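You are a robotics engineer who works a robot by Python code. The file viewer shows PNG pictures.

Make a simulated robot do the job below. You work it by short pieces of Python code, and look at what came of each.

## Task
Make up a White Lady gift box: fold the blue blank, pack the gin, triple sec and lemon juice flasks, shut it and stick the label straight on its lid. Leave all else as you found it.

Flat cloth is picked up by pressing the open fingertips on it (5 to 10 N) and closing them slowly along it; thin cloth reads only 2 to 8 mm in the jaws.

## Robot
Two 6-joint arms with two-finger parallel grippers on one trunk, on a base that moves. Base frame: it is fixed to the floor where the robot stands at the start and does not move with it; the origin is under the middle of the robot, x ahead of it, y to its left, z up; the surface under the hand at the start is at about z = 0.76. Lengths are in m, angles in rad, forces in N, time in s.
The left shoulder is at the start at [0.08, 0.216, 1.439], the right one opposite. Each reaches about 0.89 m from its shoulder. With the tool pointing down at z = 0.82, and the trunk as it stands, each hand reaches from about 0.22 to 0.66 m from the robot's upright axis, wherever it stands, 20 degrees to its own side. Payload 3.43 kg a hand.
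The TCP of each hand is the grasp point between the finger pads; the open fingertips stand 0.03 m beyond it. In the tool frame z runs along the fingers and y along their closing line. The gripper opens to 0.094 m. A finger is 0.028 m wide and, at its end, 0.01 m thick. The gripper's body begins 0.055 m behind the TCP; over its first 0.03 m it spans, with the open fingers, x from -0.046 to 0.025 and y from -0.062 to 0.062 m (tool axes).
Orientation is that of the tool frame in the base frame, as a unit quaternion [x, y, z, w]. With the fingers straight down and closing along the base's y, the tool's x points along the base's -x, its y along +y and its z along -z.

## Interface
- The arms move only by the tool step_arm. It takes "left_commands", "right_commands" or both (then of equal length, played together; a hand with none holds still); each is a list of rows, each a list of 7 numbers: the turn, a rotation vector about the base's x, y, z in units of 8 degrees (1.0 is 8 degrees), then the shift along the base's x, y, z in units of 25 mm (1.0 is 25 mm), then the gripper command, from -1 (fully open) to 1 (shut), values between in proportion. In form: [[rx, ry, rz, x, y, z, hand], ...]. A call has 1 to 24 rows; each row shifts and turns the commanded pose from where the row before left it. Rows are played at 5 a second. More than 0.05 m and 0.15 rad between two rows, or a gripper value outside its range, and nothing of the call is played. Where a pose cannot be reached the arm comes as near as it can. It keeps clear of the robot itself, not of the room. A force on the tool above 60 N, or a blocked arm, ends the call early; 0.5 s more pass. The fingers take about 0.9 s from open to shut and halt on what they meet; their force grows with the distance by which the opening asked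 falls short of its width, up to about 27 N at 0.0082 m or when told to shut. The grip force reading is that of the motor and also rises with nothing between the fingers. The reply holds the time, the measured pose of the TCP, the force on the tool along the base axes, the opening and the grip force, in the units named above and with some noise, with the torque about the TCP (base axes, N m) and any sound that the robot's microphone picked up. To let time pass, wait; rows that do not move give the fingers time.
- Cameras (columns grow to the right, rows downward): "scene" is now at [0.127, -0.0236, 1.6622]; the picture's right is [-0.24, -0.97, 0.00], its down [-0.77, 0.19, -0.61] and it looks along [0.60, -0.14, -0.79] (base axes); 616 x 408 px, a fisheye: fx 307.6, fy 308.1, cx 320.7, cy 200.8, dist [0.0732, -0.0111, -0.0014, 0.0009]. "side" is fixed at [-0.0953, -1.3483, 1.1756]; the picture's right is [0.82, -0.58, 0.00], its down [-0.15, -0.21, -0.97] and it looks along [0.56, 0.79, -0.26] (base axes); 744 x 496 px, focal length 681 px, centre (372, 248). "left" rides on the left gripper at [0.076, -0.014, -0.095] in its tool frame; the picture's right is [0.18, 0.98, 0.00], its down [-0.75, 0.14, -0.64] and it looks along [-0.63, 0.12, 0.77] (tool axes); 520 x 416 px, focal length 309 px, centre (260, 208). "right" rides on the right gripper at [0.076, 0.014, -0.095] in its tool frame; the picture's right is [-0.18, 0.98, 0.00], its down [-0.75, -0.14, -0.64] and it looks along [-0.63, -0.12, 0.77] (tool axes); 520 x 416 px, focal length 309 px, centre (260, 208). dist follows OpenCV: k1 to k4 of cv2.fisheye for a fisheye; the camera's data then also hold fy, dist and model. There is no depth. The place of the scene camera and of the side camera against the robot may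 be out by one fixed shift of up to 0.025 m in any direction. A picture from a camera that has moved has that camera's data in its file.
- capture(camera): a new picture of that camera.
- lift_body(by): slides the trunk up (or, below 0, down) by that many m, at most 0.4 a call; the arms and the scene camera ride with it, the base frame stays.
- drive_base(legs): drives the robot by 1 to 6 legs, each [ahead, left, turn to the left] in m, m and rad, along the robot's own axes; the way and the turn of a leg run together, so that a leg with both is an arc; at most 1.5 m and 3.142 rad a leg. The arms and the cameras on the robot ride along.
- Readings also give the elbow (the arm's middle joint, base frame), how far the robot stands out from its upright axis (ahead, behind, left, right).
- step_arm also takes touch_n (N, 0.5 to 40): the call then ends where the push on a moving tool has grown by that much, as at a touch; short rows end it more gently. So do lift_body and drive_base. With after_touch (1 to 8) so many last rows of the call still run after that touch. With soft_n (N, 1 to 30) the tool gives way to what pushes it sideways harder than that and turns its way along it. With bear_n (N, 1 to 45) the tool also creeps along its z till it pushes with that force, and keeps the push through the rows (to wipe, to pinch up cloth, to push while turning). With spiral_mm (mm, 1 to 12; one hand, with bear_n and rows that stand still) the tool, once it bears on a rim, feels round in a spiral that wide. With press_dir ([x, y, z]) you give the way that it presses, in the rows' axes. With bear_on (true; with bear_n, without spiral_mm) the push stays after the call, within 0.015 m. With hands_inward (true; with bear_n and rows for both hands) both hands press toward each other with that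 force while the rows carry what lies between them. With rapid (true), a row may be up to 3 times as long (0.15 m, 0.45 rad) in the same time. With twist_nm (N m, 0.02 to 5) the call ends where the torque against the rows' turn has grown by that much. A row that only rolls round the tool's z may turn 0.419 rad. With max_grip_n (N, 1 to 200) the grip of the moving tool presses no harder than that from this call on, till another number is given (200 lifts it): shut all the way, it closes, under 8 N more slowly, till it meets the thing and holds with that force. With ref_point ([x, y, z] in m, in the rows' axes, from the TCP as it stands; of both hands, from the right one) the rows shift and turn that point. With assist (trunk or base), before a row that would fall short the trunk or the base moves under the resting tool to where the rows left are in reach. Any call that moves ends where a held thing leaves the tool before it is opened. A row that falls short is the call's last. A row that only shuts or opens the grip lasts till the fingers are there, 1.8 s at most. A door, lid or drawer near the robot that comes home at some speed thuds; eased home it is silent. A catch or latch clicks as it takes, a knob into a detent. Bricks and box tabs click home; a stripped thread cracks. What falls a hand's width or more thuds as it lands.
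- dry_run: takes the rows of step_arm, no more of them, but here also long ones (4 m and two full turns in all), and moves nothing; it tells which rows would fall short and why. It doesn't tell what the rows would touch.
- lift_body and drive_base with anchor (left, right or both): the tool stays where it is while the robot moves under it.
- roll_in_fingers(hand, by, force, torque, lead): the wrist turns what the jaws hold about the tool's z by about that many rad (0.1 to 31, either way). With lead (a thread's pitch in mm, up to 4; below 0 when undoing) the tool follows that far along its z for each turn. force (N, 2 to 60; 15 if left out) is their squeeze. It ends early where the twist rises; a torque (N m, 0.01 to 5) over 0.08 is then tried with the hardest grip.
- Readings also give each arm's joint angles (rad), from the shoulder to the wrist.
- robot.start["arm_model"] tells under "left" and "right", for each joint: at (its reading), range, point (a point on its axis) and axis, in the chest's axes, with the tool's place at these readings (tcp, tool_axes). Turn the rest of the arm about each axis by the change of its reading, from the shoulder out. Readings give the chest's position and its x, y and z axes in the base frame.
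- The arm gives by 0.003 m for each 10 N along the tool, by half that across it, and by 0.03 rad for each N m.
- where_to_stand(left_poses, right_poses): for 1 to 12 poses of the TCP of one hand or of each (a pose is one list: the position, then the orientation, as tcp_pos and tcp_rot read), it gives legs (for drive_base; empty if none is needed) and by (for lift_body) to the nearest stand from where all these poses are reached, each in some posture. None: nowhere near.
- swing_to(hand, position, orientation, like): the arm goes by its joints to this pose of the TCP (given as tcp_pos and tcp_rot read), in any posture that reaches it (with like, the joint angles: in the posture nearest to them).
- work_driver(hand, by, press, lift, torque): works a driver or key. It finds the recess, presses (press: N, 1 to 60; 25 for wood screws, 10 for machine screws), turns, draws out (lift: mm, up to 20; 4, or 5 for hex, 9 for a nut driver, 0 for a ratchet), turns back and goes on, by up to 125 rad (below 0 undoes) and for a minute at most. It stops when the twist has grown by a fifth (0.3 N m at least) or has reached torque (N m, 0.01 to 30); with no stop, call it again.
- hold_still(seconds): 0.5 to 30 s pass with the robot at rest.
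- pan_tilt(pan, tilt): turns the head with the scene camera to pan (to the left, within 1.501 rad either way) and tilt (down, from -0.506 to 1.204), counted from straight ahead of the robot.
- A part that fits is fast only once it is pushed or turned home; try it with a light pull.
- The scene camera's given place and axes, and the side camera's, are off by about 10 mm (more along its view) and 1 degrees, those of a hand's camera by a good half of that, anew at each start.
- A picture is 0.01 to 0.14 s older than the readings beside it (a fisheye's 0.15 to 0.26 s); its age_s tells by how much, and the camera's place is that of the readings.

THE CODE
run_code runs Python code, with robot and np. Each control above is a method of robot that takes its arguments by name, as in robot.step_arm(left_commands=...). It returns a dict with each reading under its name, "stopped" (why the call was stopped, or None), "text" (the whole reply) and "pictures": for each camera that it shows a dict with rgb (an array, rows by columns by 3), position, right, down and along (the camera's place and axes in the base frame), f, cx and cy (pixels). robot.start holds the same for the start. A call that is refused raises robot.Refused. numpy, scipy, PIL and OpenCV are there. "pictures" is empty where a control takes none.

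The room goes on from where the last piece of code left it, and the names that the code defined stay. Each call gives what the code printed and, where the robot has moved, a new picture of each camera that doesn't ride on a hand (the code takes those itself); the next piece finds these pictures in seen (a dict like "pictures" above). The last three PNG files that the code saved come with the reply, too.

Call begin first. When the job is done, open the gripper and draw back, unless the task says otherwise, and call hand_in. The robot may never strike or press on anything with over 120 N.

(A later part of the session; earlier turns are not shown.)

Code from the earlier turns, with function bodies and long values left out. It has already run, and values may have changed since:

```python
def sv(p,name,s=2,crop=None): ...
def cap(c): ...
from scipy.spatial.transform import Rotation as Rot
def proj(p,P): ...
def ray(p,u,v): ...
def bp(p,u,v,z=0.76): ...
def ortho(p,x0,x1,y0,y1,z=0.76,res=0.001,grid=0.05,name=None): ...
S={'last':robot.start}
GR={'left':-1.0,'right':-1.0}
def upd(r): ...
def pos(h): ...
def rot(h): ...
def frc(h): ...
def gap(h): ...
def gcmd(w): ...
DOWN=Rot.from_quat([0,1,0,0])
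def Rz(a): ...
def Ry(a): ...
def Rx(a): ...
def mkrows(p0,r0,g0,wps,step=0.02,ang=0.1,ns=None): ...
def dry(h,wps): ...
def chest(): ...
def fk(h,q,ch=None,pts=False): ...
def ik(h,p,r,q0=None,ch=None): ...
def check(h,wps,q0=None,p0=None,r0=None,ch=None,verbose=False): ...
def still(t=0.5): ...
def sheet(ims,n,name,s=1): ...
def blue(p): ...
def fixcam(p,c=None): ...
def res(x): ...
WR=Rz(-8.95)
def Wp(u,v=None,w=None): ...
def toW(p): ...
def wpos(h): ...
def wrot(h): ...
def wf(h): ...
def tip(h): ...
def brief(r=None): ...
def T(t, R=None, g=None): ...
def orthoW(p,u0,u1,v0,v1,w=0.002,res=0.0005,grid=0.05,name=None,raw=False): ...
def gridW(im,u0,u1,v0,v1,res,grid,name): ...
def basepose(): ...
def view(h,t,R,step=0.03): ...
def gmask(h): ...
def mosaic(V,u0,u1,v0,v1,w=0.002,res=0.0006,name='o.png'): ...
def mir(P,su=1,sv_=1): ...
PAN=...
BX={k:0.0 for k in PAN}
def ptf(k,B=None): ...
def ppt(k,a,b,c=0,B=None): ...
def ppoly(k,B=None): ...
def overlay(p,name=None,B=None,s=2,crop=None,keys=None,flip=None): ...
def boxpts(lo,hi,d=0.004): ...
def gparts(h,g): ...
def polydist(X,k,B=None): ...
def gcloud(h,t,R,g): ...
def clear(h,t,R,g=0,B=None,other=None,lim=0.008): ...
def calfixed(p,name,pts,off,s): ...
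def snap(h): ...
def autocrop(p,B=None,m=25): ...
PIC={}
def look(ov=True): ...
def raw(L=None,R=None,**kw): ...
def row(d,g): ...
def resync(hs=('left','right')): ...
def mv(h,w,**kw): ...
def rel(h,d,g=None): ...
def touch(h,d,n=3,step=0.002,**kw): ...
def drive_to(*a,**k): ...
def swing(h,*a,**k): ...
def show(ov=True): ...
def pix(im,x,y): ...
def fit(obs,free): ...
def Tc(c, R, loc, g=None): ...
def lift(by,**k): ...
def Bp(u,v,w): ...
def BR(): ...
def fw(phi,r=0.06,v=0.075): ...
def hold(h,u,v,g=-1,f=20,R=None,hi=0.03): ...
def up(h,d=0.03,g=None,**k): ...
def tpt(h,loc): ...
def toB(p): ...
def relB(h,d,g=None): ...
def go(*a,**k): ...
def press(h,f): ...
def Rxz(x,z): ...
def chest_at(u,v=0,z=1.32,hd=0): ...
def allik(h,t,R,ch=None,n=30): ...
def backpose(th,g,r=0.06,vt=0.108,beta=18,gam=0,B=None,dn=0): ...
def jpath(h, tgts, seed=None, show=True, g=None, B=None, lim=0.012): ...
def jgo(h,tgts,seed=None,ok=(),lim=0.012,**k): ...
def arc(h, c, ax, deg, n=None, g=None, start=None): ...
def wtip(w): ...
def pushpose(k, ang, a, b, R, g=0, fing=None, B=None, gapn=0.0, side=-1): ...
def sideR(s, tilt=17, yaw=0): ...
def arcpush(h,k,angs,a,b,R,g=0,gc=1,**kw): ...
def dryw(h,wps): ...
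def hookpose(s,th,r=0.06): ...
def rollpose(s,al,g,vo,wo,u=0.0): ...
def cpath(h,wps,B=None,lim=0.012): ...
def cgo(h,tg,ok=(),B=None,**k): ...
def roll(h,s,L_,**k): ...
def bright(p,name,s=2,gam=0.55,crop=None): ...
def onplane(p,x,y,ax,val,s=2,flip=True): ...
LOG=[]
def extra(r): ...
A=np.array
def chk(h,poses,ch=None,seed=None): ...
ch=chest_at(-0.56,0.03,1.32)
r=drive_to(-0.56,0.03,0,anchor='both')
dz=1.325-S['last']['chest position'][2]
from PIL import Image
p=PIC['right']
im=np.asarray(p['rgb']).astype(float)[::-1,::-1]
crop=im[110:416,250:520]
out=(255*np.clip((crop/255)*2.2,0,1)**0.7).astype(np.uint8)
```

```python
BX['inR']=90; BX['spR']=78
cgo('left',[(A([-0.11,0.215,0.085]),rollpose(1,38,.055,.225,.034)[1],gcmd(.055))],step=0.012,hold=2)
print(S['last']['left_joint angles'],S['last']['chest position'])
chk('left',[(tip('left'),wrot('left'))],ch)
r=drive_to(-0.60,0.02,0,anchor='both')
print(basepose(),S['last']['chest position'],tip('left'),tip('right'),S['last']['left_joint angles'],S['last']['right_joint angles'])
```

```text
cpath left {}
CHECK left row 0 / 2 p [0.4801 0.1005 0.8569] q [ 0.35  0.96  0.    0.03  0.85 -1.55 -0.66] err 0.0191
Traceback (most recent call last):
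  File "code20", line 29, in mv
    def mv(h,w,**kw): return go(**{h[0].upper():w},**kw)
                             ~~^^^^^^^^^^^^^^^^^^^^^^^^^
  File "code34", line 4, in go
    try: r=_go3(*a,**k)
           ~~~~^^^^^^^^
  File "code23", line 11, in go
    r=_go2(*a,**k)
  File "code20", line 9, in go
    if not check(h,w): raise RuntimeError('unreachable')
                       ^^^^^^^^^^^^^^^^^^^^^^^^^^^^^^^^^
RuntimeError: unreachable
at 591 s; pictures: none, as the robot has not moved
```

```python
r=robot.dry_run(left_commands=[[0,0,0,-0.5,0,0.1,GR['left']]]*4); print(r['text'][:500])
```

```text
left hand would fall short: row 1, 2, 3, 4 (row 1: joint 3 at its end (1 is at the shoulder); short by 0.012 m and 0.0 rad; another posture of the arm reaches the last pose; with assist the robot looks for a place from which the rows are in reach)
at 591 s; pictures: scene, side
```

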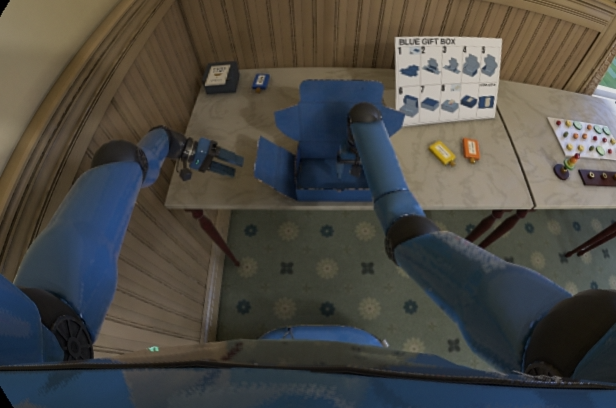

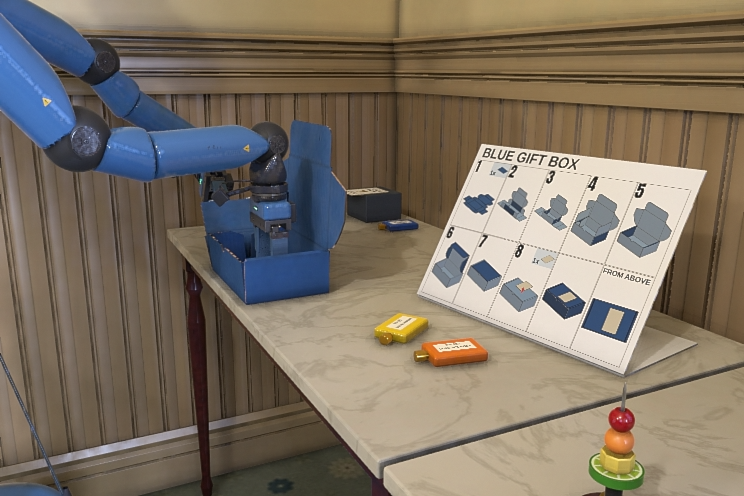

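```python
tg=(A([-0.11,0.215,0.09]),rollpose(1,38,.055,.225,.034)[1])
p_,r_,_=T(*tg); q1,e=ik('left',p_,r_,A([0.35,0.5,0,1.0,0.8,-1.8,-0.3])); print(q1,e)
q0=A(S['last']['left_joint angles'])
for k in range(0,11,2):
    q=q0+(q1-q0)*k/10; pp,RR=fk('left',q); Rw=WR.inv()*Rot.from_matrix(RR); t=toW(pp)+Rw.apply([0,0,.03])
    print(t.round(3),clear('left',t,Rw,0.055,lim=0.02),toW(fk('left',q,pts=True)[5]).round(3))
```

```text
[ 0.3551  0.477   0.      1.0674  0.8693 -1.8357 -0.2496] 1.4742930739914839e-09
[-0.063  0.226  0.072] [] [-0.063  0.419  0.207]
[-0.061  0.227  0.07 ] [] [-0.061  0.419  0.205]
[-0.064  0.226  0.07 ] [] [-0.065  0.418  0.207]
[-0.074  0.224  0.074] [] [-0.075  0.414  0.212]
[-0.089  0.22   0.081] [] [-0.09   0.408  0.222]
[-0.11   0.215  0.09 ] [] [-0.11   0.4    0.235]
at 591 s; pictures: none, as the robot has not moved
```

```python
r=upd(robot.swing_to(hand='left',position=[float(x) for x in p_],orientation=[float(x) for x in r_.as_quat()],like=[float(x) for x in q1])); resync(); print(r['stopped'],tip('left'),S['last']['left_joint angles'],wf('left'))
r=drive_to(-0.61,0.015,0,anchor='both')
print(basepose(),S['last']['chest position'],tip('left'),tip('right'),S['last']['left_joint angles'],S['last']['right_joint angles'])
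```

```text
None [-0.109   0.2148  0.0907] [0.358, 0.475, 0.0, 1.072, 0.871, -1.838, -0.25] [-0.2808 -0.1455 -0.1   ]
base [-0.614  0.012  0.356] None
(np.float64(-0.6144045238603653), np.float64(0.012366125501460282), np.float64(0.35563307303765157)) [-0.0766, -0.046, 1.3445] [-0.1107  0.216   0.0896] [-0.0616 -0.1081  0.0348] [0.377, 0.284, 0.0, 1.361, 0.894, -1.916, -0.182] [-0.187, 0.351, 0.0, 1.377, 0.0, -1.724, 0.195]
at 596 s; pictures: scene, side
```

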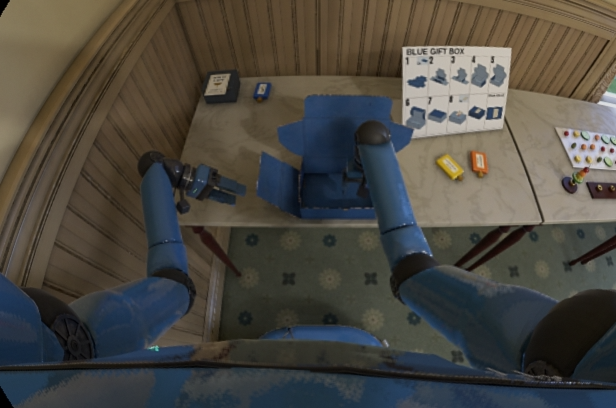

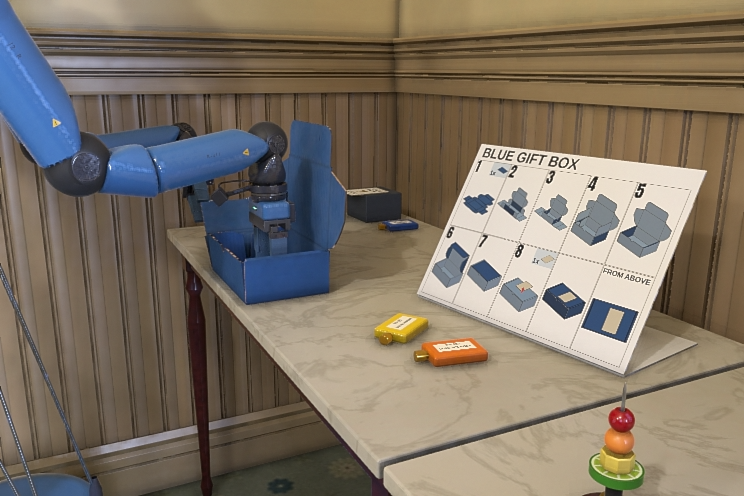

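```python
R0=BR()*DOWN
mv('right',T(Bp(0.0,-0.03,0.035),R0,1),step=0.012,quiet=True,hold=2)
cgo('right',[(Bp(0.015,0.075,0.012),R0,1)],step=0.012,hold=3)
look()
def zoom(p,box,name='c.png',s=4,gain=2.0,gam=0.7):
    im=np.asarray(p['rgb']).astype(float)
    if p['h'] in ('left','right'): im=im[::-1,::-1]
    x0,y0,x1,y1=box; c=im[y0:y1,x0:x1]
    out=(255*np.clip((c/255)*gain,0,1)**gam).astype(np.uint8)
    Image.fromarray(out).resize(((x1-x0)*s,(y1-y0)*s),Image.LANCZOS).save(name); ZM[name]=(p,x0,y0,s)
ZM={}
def zpx(x,y,name='c.png'):
    p,x0,y0,s=ZM[name]; X=x0+x/s; Y=y0+y/s
    if p['h'] in ('left','right'): return p,520-X,416-Y
    return p,X,Y
def zb(x,y,w,name='c.png'): return toB(toW(bp(*zpx(x,y,name),0.76+w))).round(4)
zoom(PIC['right'],(80,130,360,416))
```

```text
cpath right {'f+-base': 10, 'f+-table': 12, 'f--base': 10, 'f--table': 12}
at 600 s; pictures: scene, side, s.png, d.png, c.png
```

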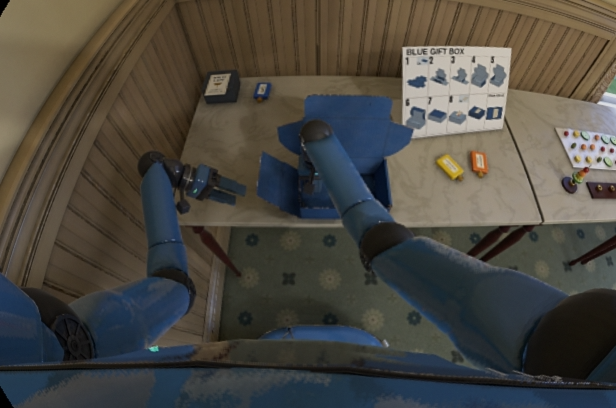

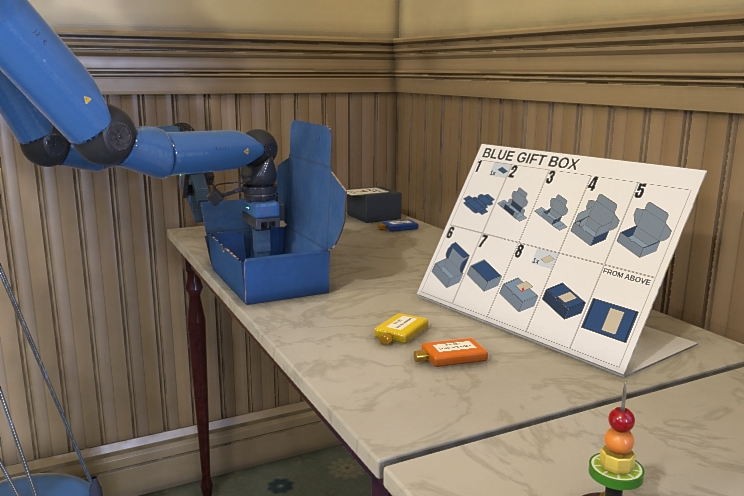

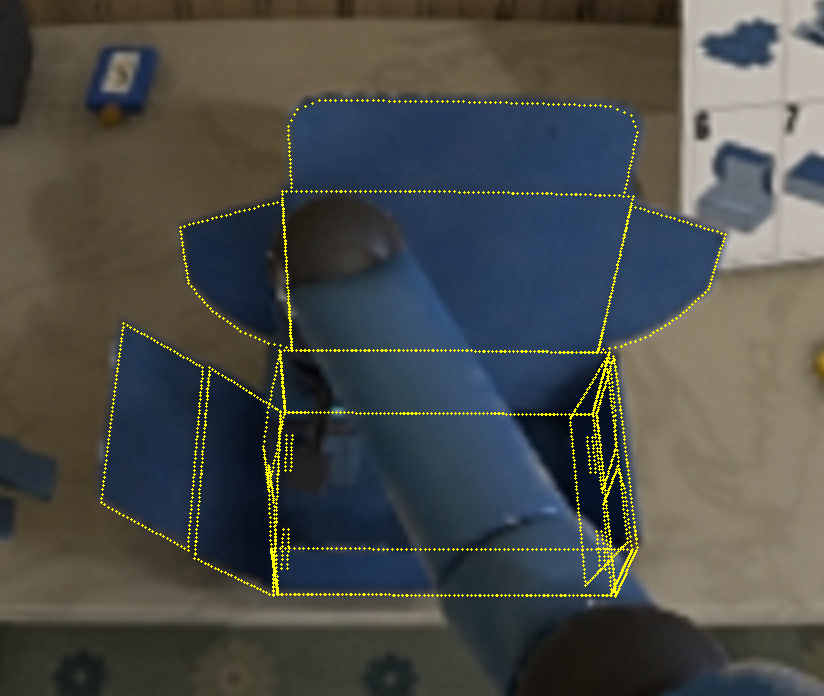

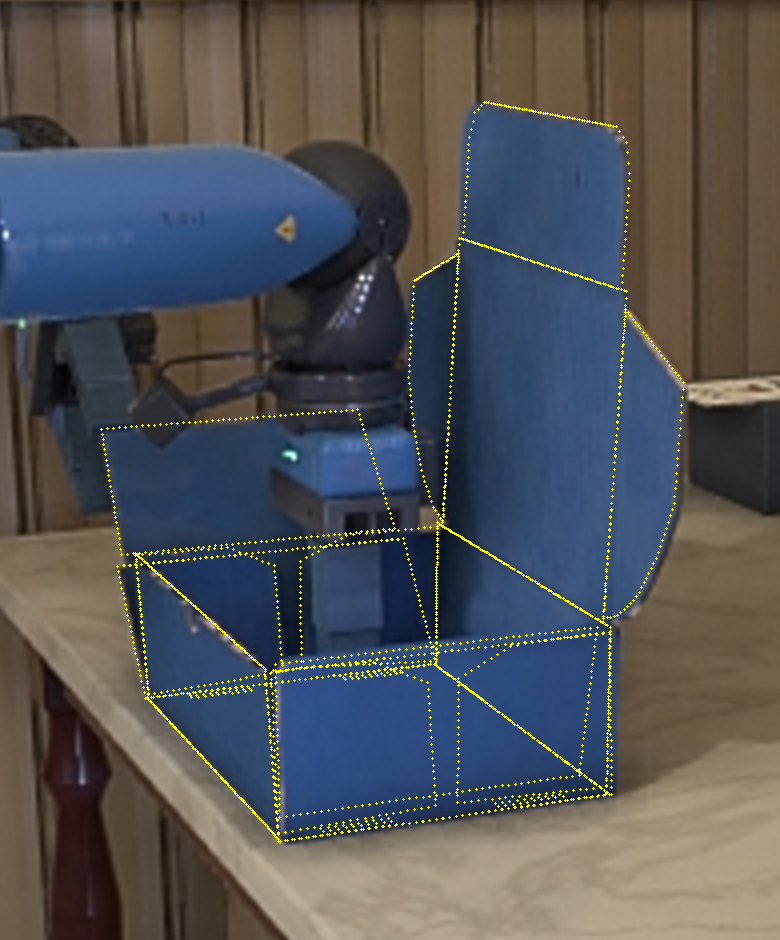

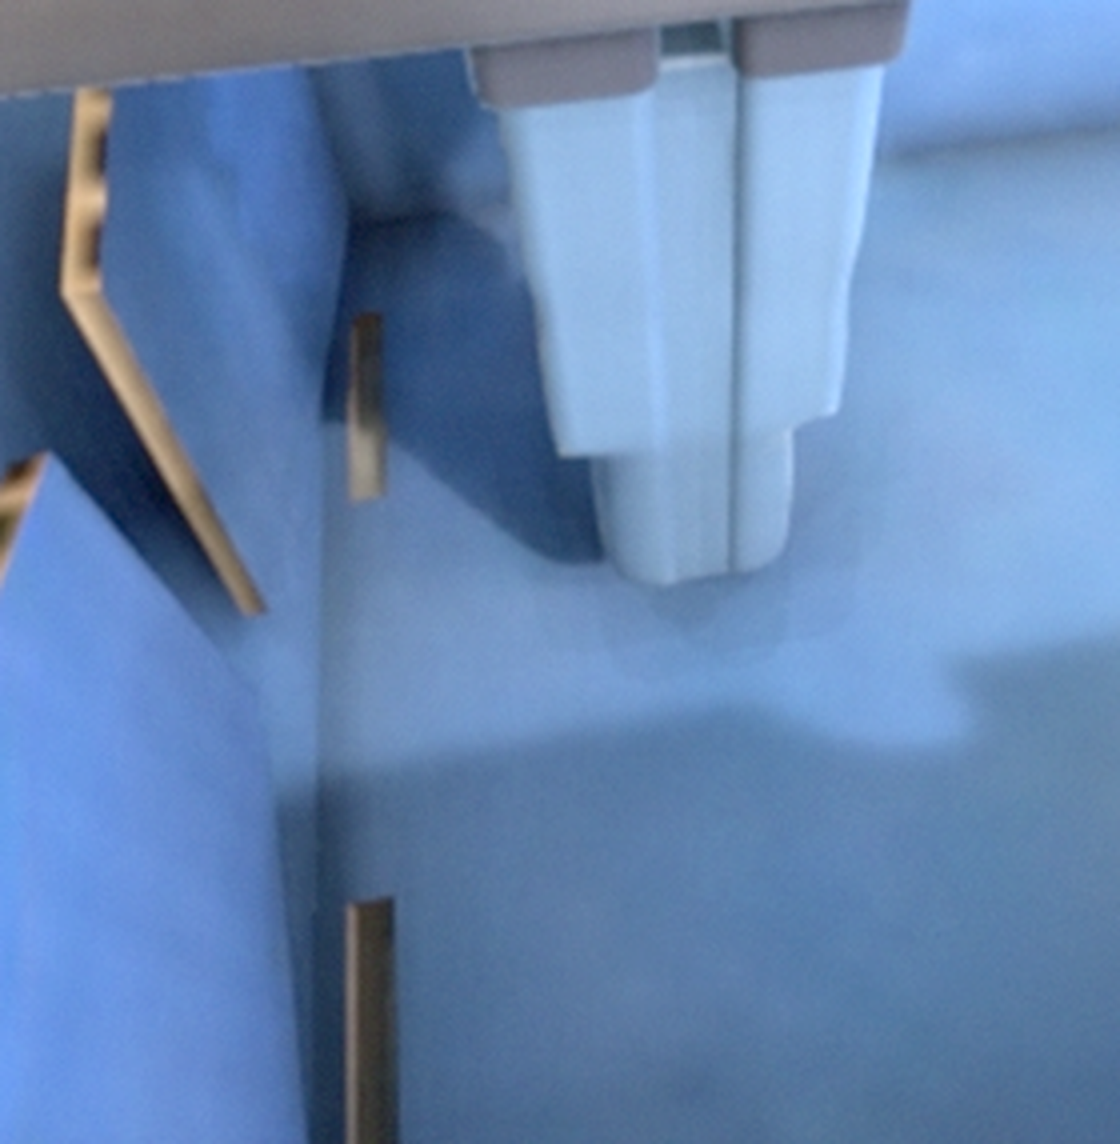

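```python
for n,(x,y),w in [('slot far out',(352,314),.003),('slot far in',(381,313),.003),('near out',(349,502),.003),('near in',(386,497),.003),('2 far out',(346,904),.003),('2 far in',(393,898),.003),('2 out',(345,1140),.003),('2 in',(401,1140),.003),('2 bottom',(357,1140),0.0),('crease',(319,700),.003),('crease',(322,430),.003),('crease',(315,1100),.003),('ear bot',(245,615),.005),('ear bot',(266,610),.005),('ear top',(62,290),.06),('ear top',(100,285),.06),('back crease',(900,153),.003),('back crease',(380,220),.003)]:
    print(n,zb(x,y,w))
print(tip('right'),toB(tip('right')))
```

```text
slot far out [0.0566 0.1147 0.003 ]
slot far in [0.056  0.1106 0.003 ]
near out [0.025  0.1152 0.003 ]
near in [0.0248 0.1105 0.003 ]
2 far out [-0.0235  0.1156  0.003 ]
2 far in [-0.0238  0.1108  0.003 ]
2 out [-0.0442  0.1157  0.003 ]
2 in [-0.0451  0.1106  0.003 ]
2 bottom [-0.0439  0.1152  0.    ]
crease [-0.0009  0.1186  0.003 ]
crease [0.0369 0.1187 0.003 ]
crease [-0.0404  0.1184  0.003 ]
ear bot [0.0104 0.1268 0.005 ]
ear bot [0.0106 0.1244 0.005 ]
ear top [0.0135 0.1264 0.06  ]
ear top [0.0135 0.1232 0.06  ]
back crease [0.0742 0.028  0.003 ]
back crease [0.0748 0.1104 0.003 ]
[-0.0388  0.014   0.0117] [0.0164 0.0739 0.0117]
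at 600 s; pictures: none, as the robot has not moved
```

```python
BX['v']-=0.002
R0=BR()*DOWN
cgo('right',[(Bp(-0.005,0.04,0.03),R0,1),(Bp(-0.02,-0.05,0.10),R0,gcmd(0.06)),(Bp(-0.025,-0.116,0.10),R0,gcmd(0.06))],step=0.015,hold=1)
cgo('right',[(Bp(-0.025,-0.116,0.015),R0,gcmd(0.06))],step=0.012,hold=3)
print(wf('right'))
look()
zoom(PIC['right'],(170,130,420,416),gain=1.6)
```

```text
cpath right {}
cpath right {}
[-0.2131  0.0677  0.4   ]
at 607 s; pictures: scene, side, s.png, d.png, c.png
```

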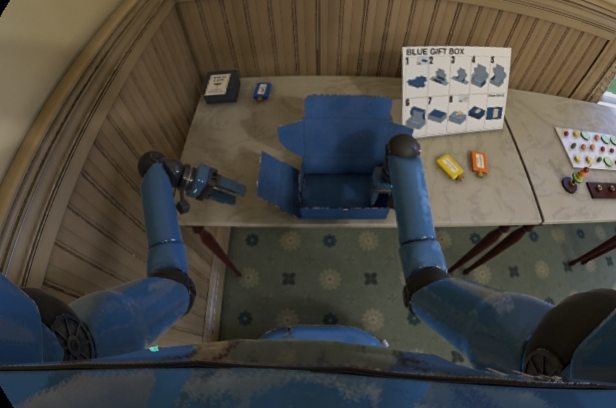

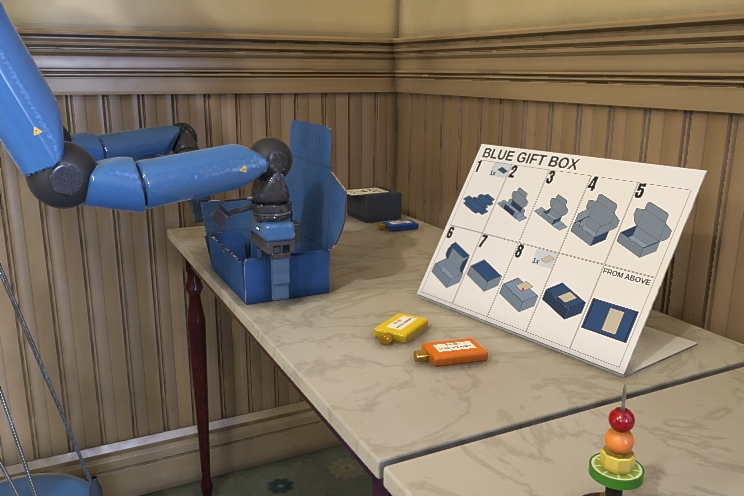

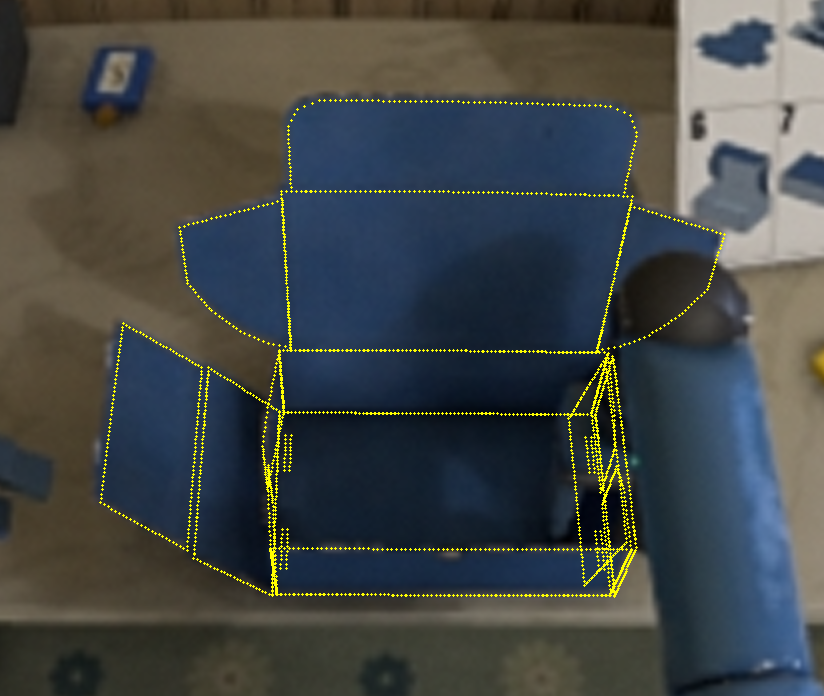

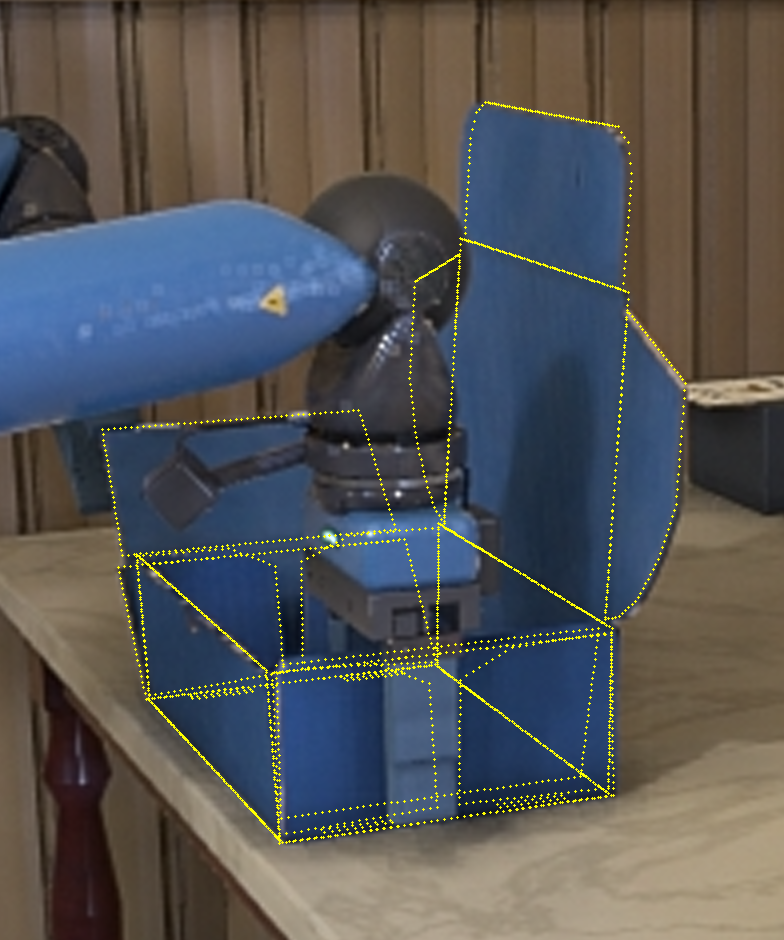

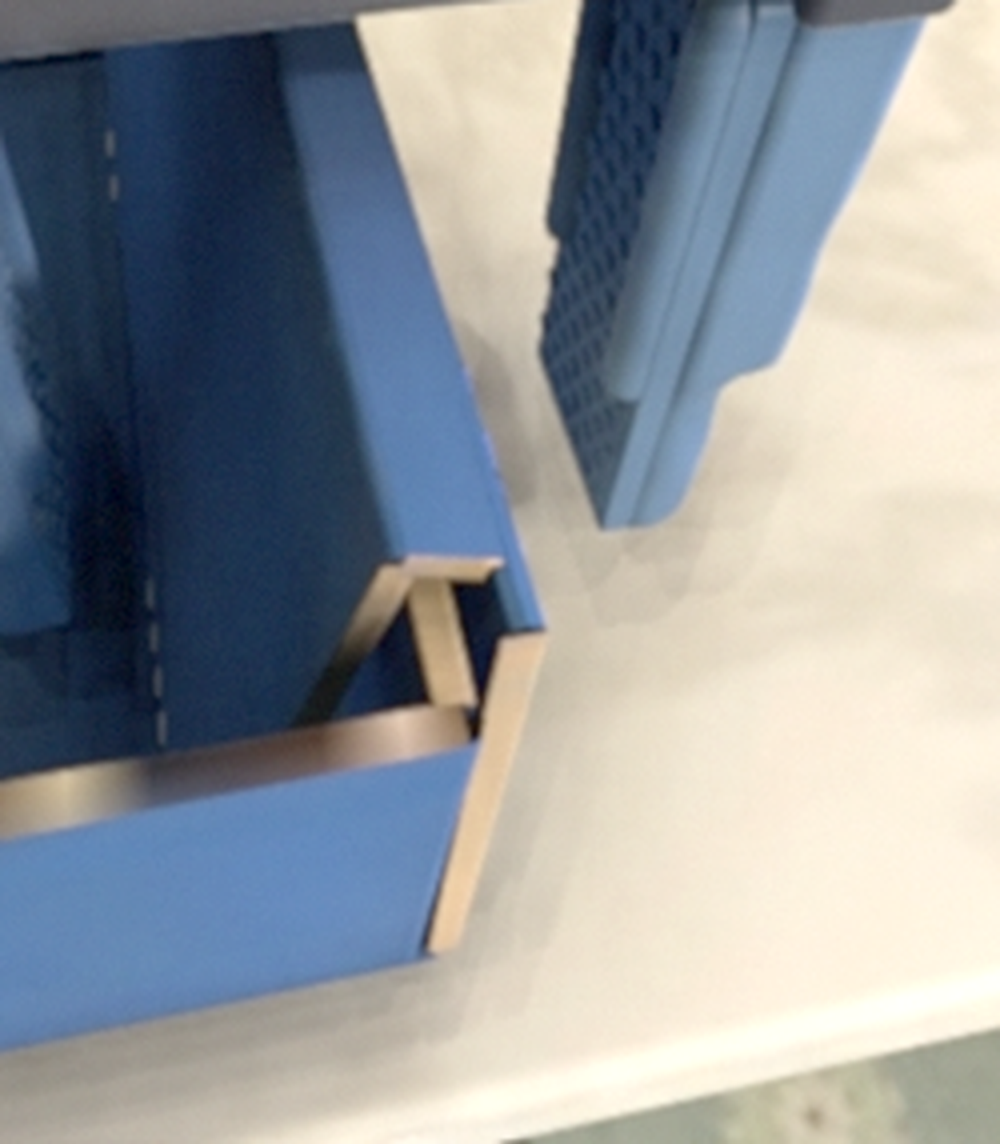

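```python
for n,(x,y),w in [('outer top in',(498,635),.078),('outer top out',(546,632),.078),('spine in',(400,557),.079),('spine out',(503,558),.079),('inner top',(380,568),.078),('outer bot',(428,950),.002),('outer bot',(456,948),.002),('front top in',(465,705),.076),('front top out',(476,742),.076),('front bot',(420,957),.001),('front bot l',(0,1050),.001),('front top l',(0,838),.076),('ear',(410,585),.075),('ear',(452,582),.075)]:
    print(n,zb(x,y,w))
ims=[]
def zimg(p,box,s=3,gain=1.6,gam=0.7):
    im=np.asarray(p['rgb']).astype(float)
    if p['h'] in ('left','right'): im=im[::-1,::-1]
    x0,y0,x1,y1=box; c=im[y0:y1,x0:x1]
    return np.asarray(Image.fromarray((255*np.clip((c/255)*gain,0,1)**gam).astype(np.uint8)).resize(((x1-x0)*s,(y1-y0)*s),Image.LANCZOS))
for g in (0.03,0.02,0.014,0.0):
    vo=-0.1245
    mv('right',T(Bp(-0.025,vo+max(g,0.012)/2,0.010),R0,gcmd(g)),step=0.004,hold=5,quiet=True)
    print(g,gap('right'),S['last']['right_finger_force'],wf('right').round(1),toB(tip('right')))
    ims.append(zimg(snap('right'),(190,130,350,416)))
Image.fromarray(np.hstack(ims)).save('c.png')
```

```text
outer top in [-0.0765 -0.1193  0.078 ]
outer top out [-0.0768 -0.1219  0.078 ]
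spine in [-0.0713 -0.1148  0.079 ]
spine out [-0.0724 -0.1205  0.079 ]
inner top [-0.0712 -0.1137  0.078 ]
outer bot [-0.0758 -0.1186  0.002 ]
outer bot [-0.0762 -0.1215  0.002 ]
front top in [-0.0792 -0.1168  0.076 ]
front top out [-0.0813 -0.1169  0.076 ]
front bot [-0.0761 -0.1177  0.001 ]
front bot l [-0.0763 -0.075   0.001 ]
front top l [-0.0815 -0.0917  0.076 ]
ear [-0.0711 -0.1155  0.075 ]
ear [-0.0714 -0.118   0.075 ]
0.03 0.0303 0.1 [-0.5  0.1 -0.2] [-0.0248 -0.1105  0.0094]
0.02 0.0202 0.6 [ 0.2  0.8 -0.5] [-0.0258 -0.1164  0.0094]
0.014 0.0157 5.4 [-0.7  0.2  0.6] [-0.0252 -0.1183  0.01  ]
0.0 0.0131 24.4 [ 0.1 -0.4  0.5] [-0.025  -0.119   0.0091]
at 613 s; pictures: scene, side, c.png
```

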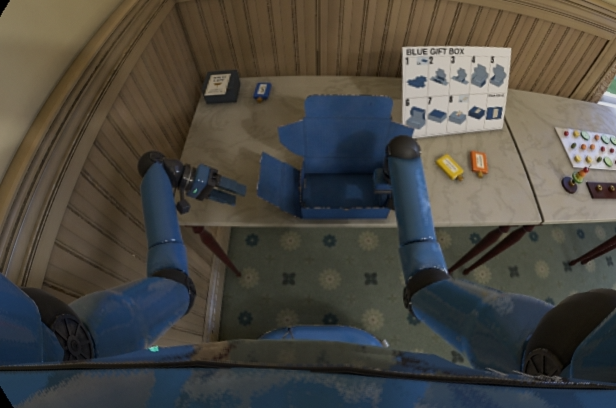

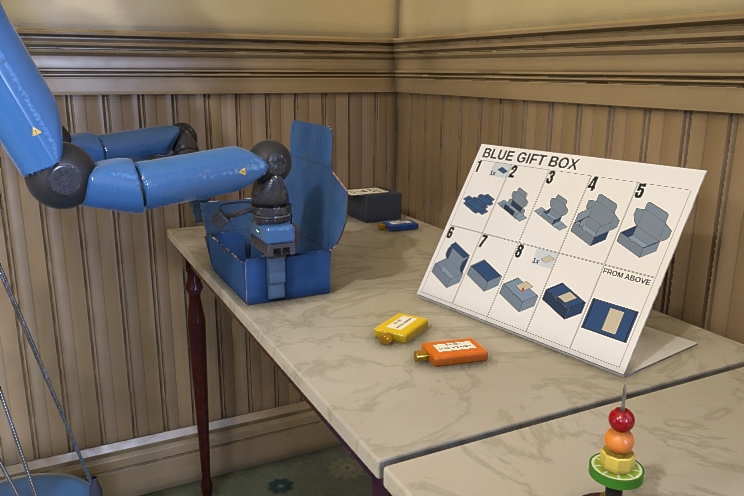

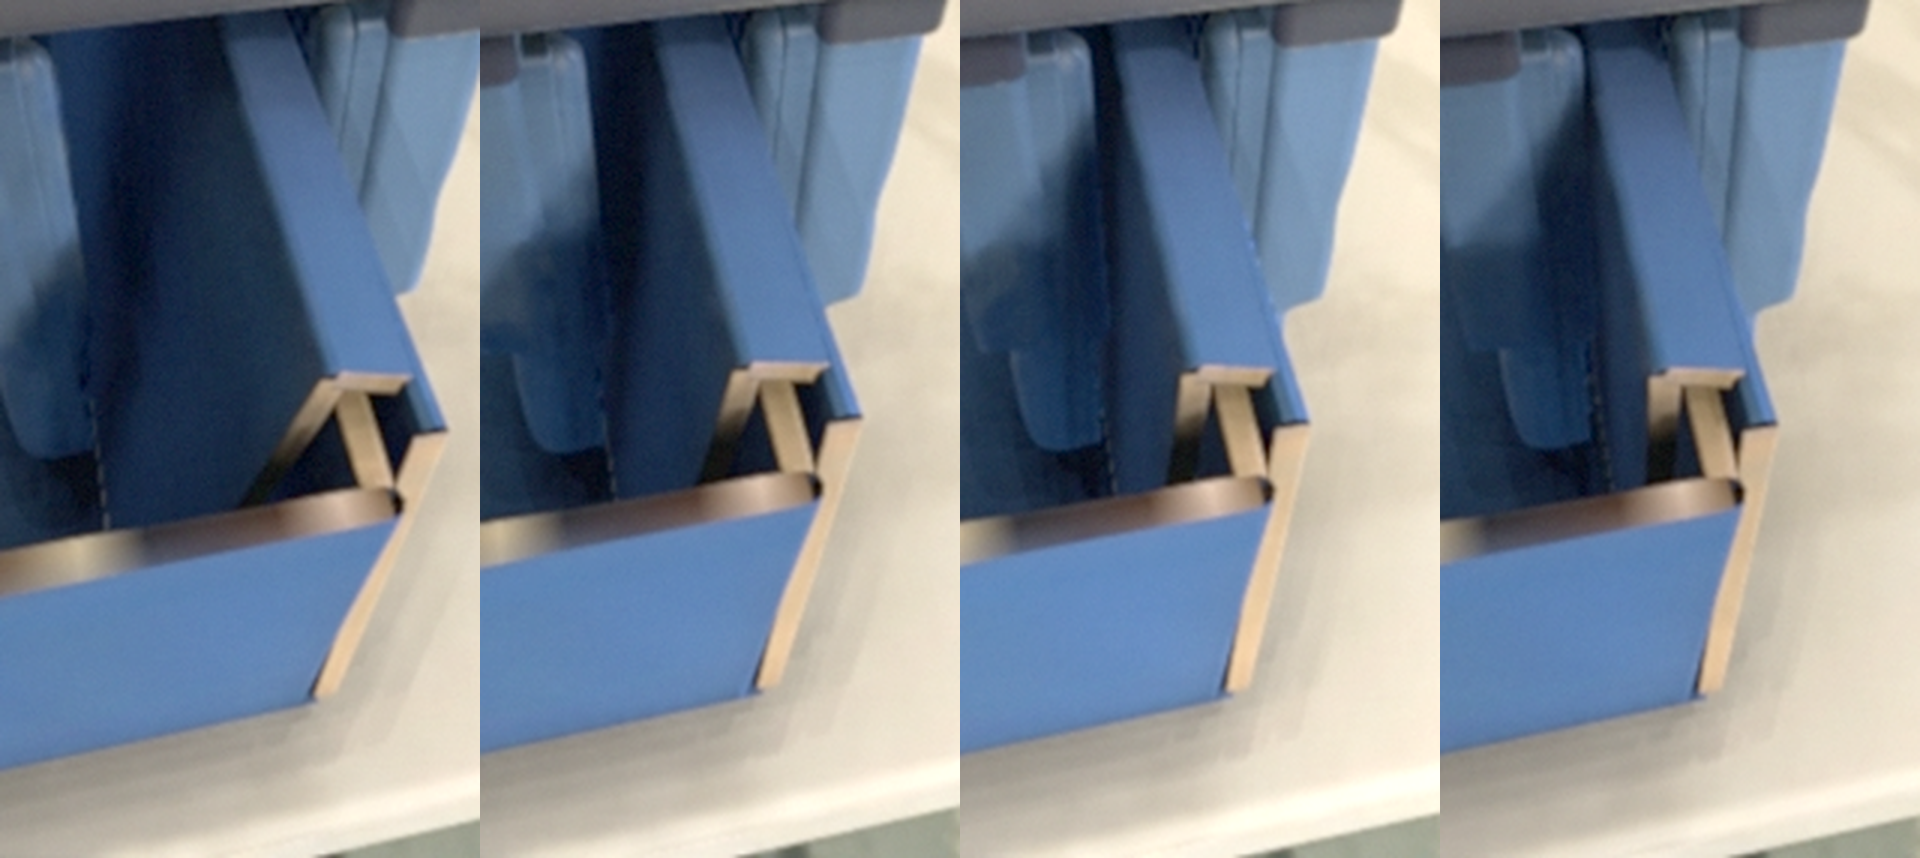

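```python
p=snap('right'); zoom(p,(190,130,350,416),s=5,gain=3.0)
print(S['last']['text'][-900:])
res=[]
for w in (0.03,0.05,0.066,0.072):
    mv('right',T(Bp(-0.025,-0.119,toB(tip('right'))[2]),R0,gcmd(0.022)),hold=4,quiet=True)
    mv('right',T(Bp(-0.025,-0.119,w),R0,gcmd(0.022)),step=0.008,hold=1,quiet=True)
    mv('right',T(Bp(-0.025,-0.119,w),R0,1),hold=6,quiet=True)
    print(w,gap('right'),S['last']['right_finger_force'],wf('right').round(1),toB(tip('right')))
    res.append(zimg(snap('right'),(190,130,350,416),gain=2))
Image.fromarray(np.hstack(res)).save('e.png')
```

```text
]
left_finger_gap: 0.0548
left_finger_force: 0.1
left_joint angles: [0.377, 0.286, 0.0, 1.361, 0.894, -1.916, -0.182]
left_elbow: [0.1666, 0.1857, 1.0084]
right_tcp_pos: [0.4199, -0.3201, 0.7991]
right_tcp_rot: [0.074, 0.997, 0.0, 0.0]
right_wrist_force: [0.0, -0.4, 0.5]
right_mean force: [-0.24, -0.15, 0.74]
right_ft_torque: [0.05, -0.06, 0.02]
right_finger_gap: 0.0131
right_finger_force: 24.4
right_joint angles: [-0.037, 0.267, 0.0, 1.421, -0.002, -1.688, 0.038]
right_elbow: [0.0977, -0.2868, 1.0052]
right joints allow a turn about the tool's z of: [2.967, -2.967]
trunk travel left (down, up): [-0.676, 0.164]
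robot x, y, heading: [-0.0782, -0.0458, -0.15]
stands out: [0.577, 0.405, 0.442, 0.377]
chest position: [-0.0763, -0.0443, 1.344]
chest axes: [[0.9891, -0.1473, -0.0001], [0.1473, 0.9891, 0.0], [0.0001, 0.0, 1.0]]
head pan, tilt: [0.002, 1.051]
stops so far: 1, the hardest at 80 N
0.03 0.013 27.0 [ 0.4  0.2 -0.1] [-0.0253 -0.1175  0.0302]
0.05 0.013 27.0 [ 0.5  0.4 -0.1] [-0.0256 -0.1194  0.0503]
0.066 0.0083 26.7 [-0.6  0.3 -0.1] [-0.024  -0.1204  0.0663]
0.072 0.0082 27.2 [-0.4  0.2  1. ] [-0.0251 -0.1174  0.0709]
at 628 s; pictures: scene, side, c.png, e.png
```

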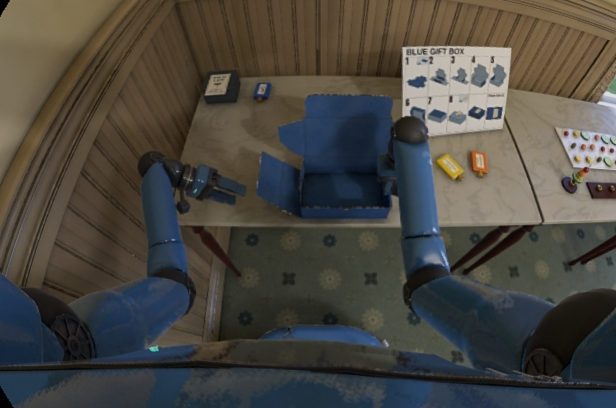

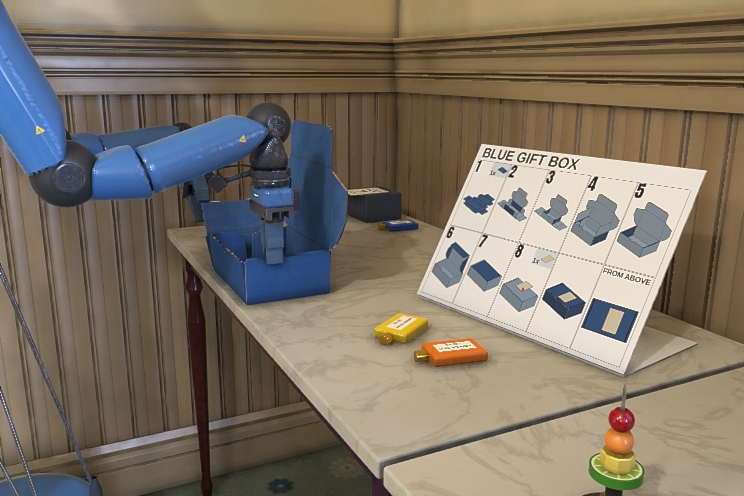

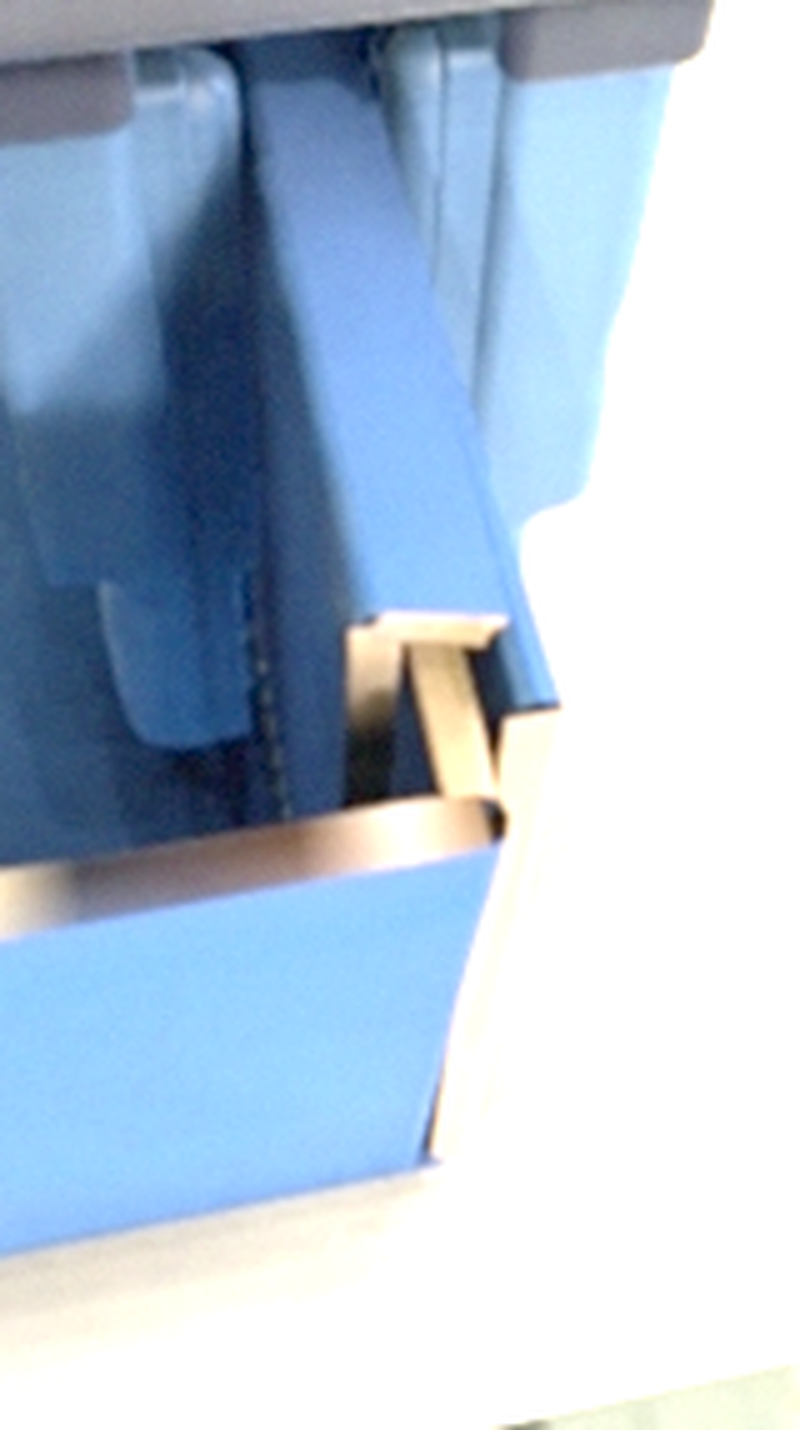

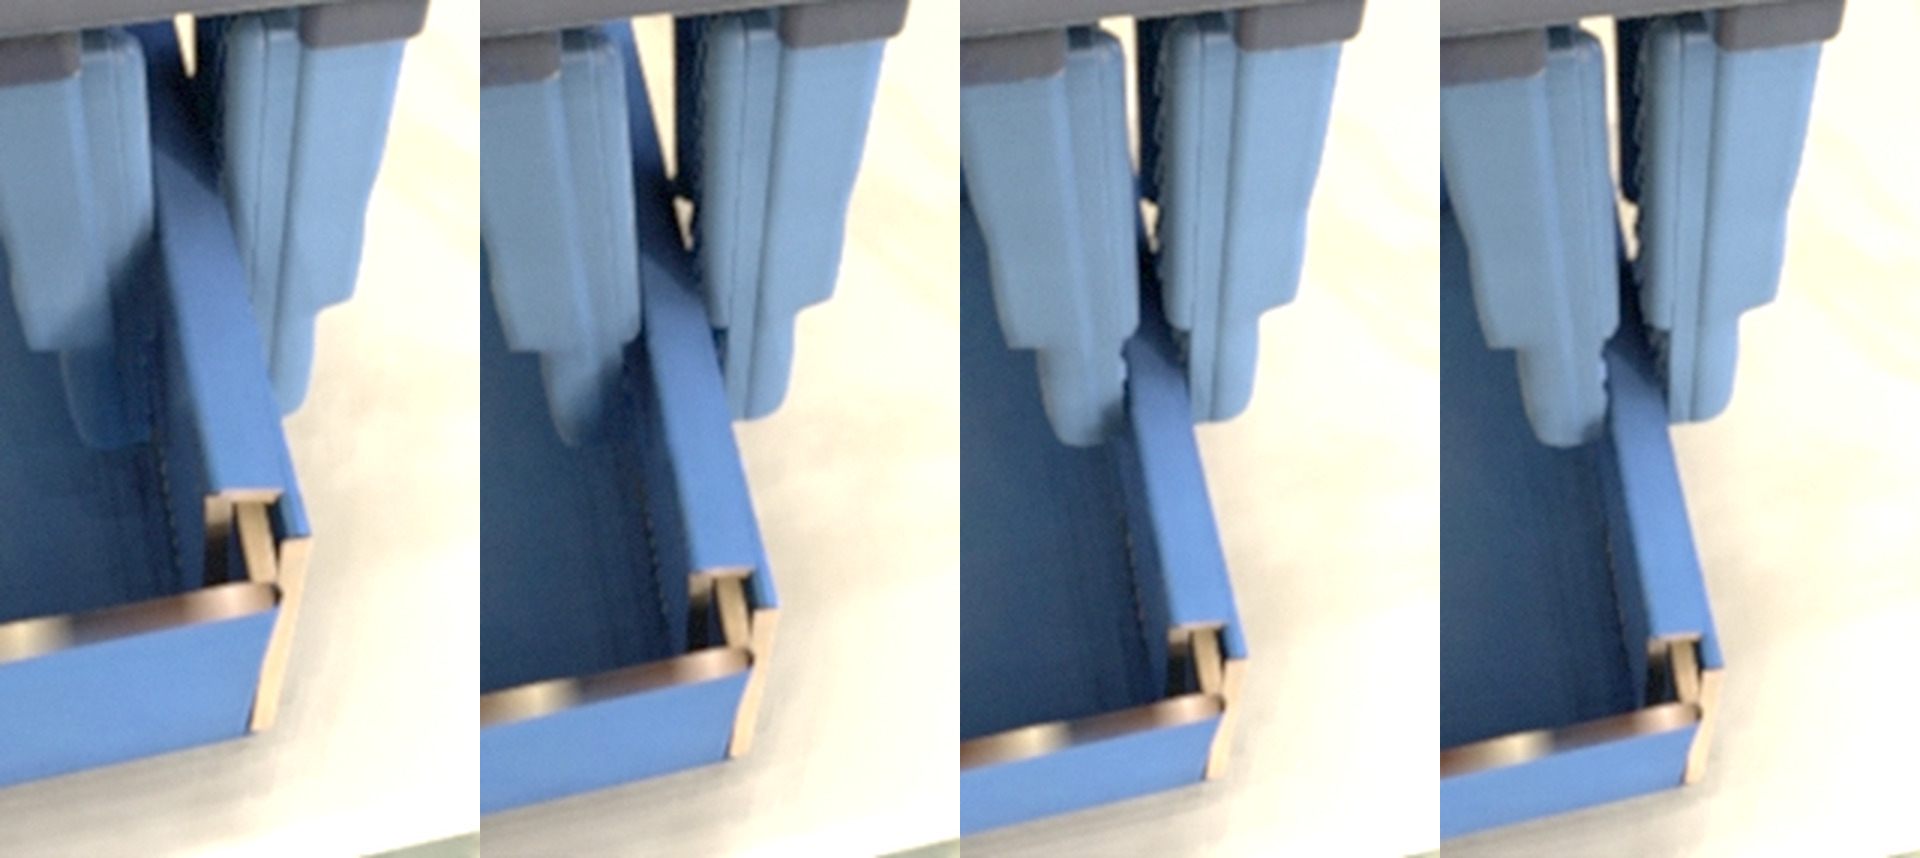

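```python
for n,(x,y),w in [('tab edge',(255,600),.003),('tab edge',(265,700),.003),('tab edge',(287,812),.003),('inner top',(347,625),.078),('inner top out',(400,645),.077),('outer top out',(560,710),.078),('outer bot out',(465,1160),.002),('outer bot in',(430,1160),.002),('fingertip in',(245,735),.009),('spine in',(380,612),.080),('spine out',(508,615),.079)]:
    print(n,zb(x,y,w))
p=snap('right'); zoom(p,(220,130,350,416),s=5,gain=3.0,name='e.png')
```

```text
tab edge [-0.02   -0.1148  0.003 ]
tab edge [-0.0314 -0.1141  0.003 ]
tab edge [-0.0431 -0.1144  0.003 ]
inner top [-0.0689 -0.1152  0.078 ]
inner top out [-0.0697 -0.1175  0.077 ]
outer top out [-0.0747 -0.1235  0.078 ]
outer bot out [-0.0747 -0.124   0.002 ]
outer bot in [-0.0742 -0.1212  0.002 ]
fingertip in [-0.0378 -0.1116  0.009 ]
spine in [-0.0697 -0.1165  0.08  ]
spine out [-0.0702 -0.1222  0.079 ]
at 628 s; pictures: e.png
```

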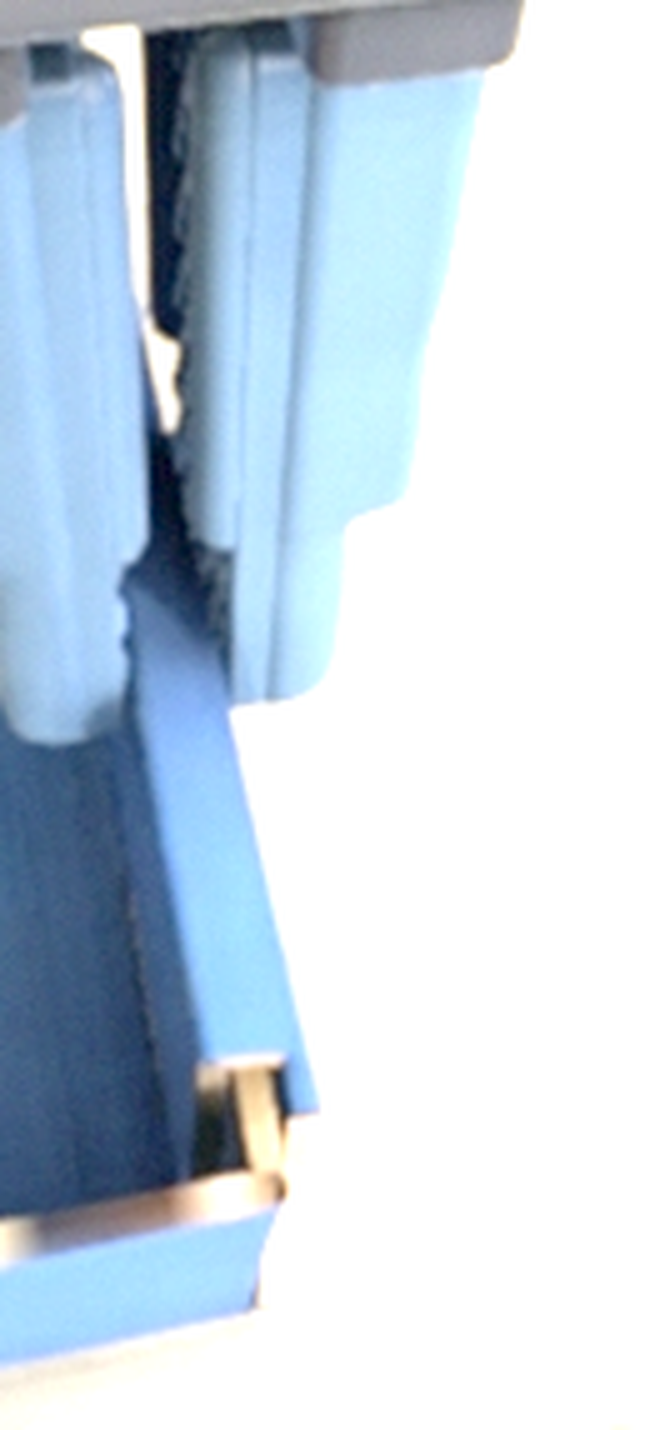

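```python
def newlines(n=1):
    keys=('clock','left_','right_','left joints','right joints','trunk travel','robot x','stands out','chest','head pan','stops so')
    for l in LOG[-n:]:
        for s_ in l.split('\n'):
            if s_ and not s_.startswith(keys): print('   !!',s_)
mv('right',T(Bp(-0.02,-0.1192,toB(tip('right'))[2]),R0,gcmd(0.024)),hold=4,quiet=True)
mv('right',T(Bp(-0.02,-0.1192,0.016),R0,gcmd(0.024)),step=0.008,hold=1,quiet=True)
mv('right',T(Bp(-0.02,-0.1192,0.016),R0,1),hold=6,quiet=True); newlines()
ims=[zimg(snap('right'),(220,200,340,380),s=4)]
for i in range(6):
    mv('right',rel('right',[0,0,-0.002]),hold=3,quiet=True); newlines()
    print(i,gap('right'),wf('right').round(1),toB(tip('right')))
    if i in(1,3,5): ims.append(zimg(snap('right'),(220,200,340,380),s=4))
    if wf('right')[2]>38 or toB(tip('right'))[2]<0.006: break
Image.fromarray(np.hstack(ims)).save('e.png')
```

```text
0 0.013 [2.  0.6 1.8] [-0.0196 -0.1196  0.0165]
1 0.013 [-0.9  0.6 10.3] [-0.0196 -0.1195  0.0164]
2 0.013 [-3.  -1.2 13.6] [-0.0196 -0.1195  0.0164]
3 0.013 [ 0.1 -1.  17.7] [-0.0195 -0.1195  0.0164]
4 0.013 [-1.5 -0.9 21.3] [-0.0194 -0.1195  0.0164]
5 0.013 [-2.7 -2.6 26.1] [-0.0194 -0.1195  0.0164]
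at 638 s; pictures: scene, side, e.png
```

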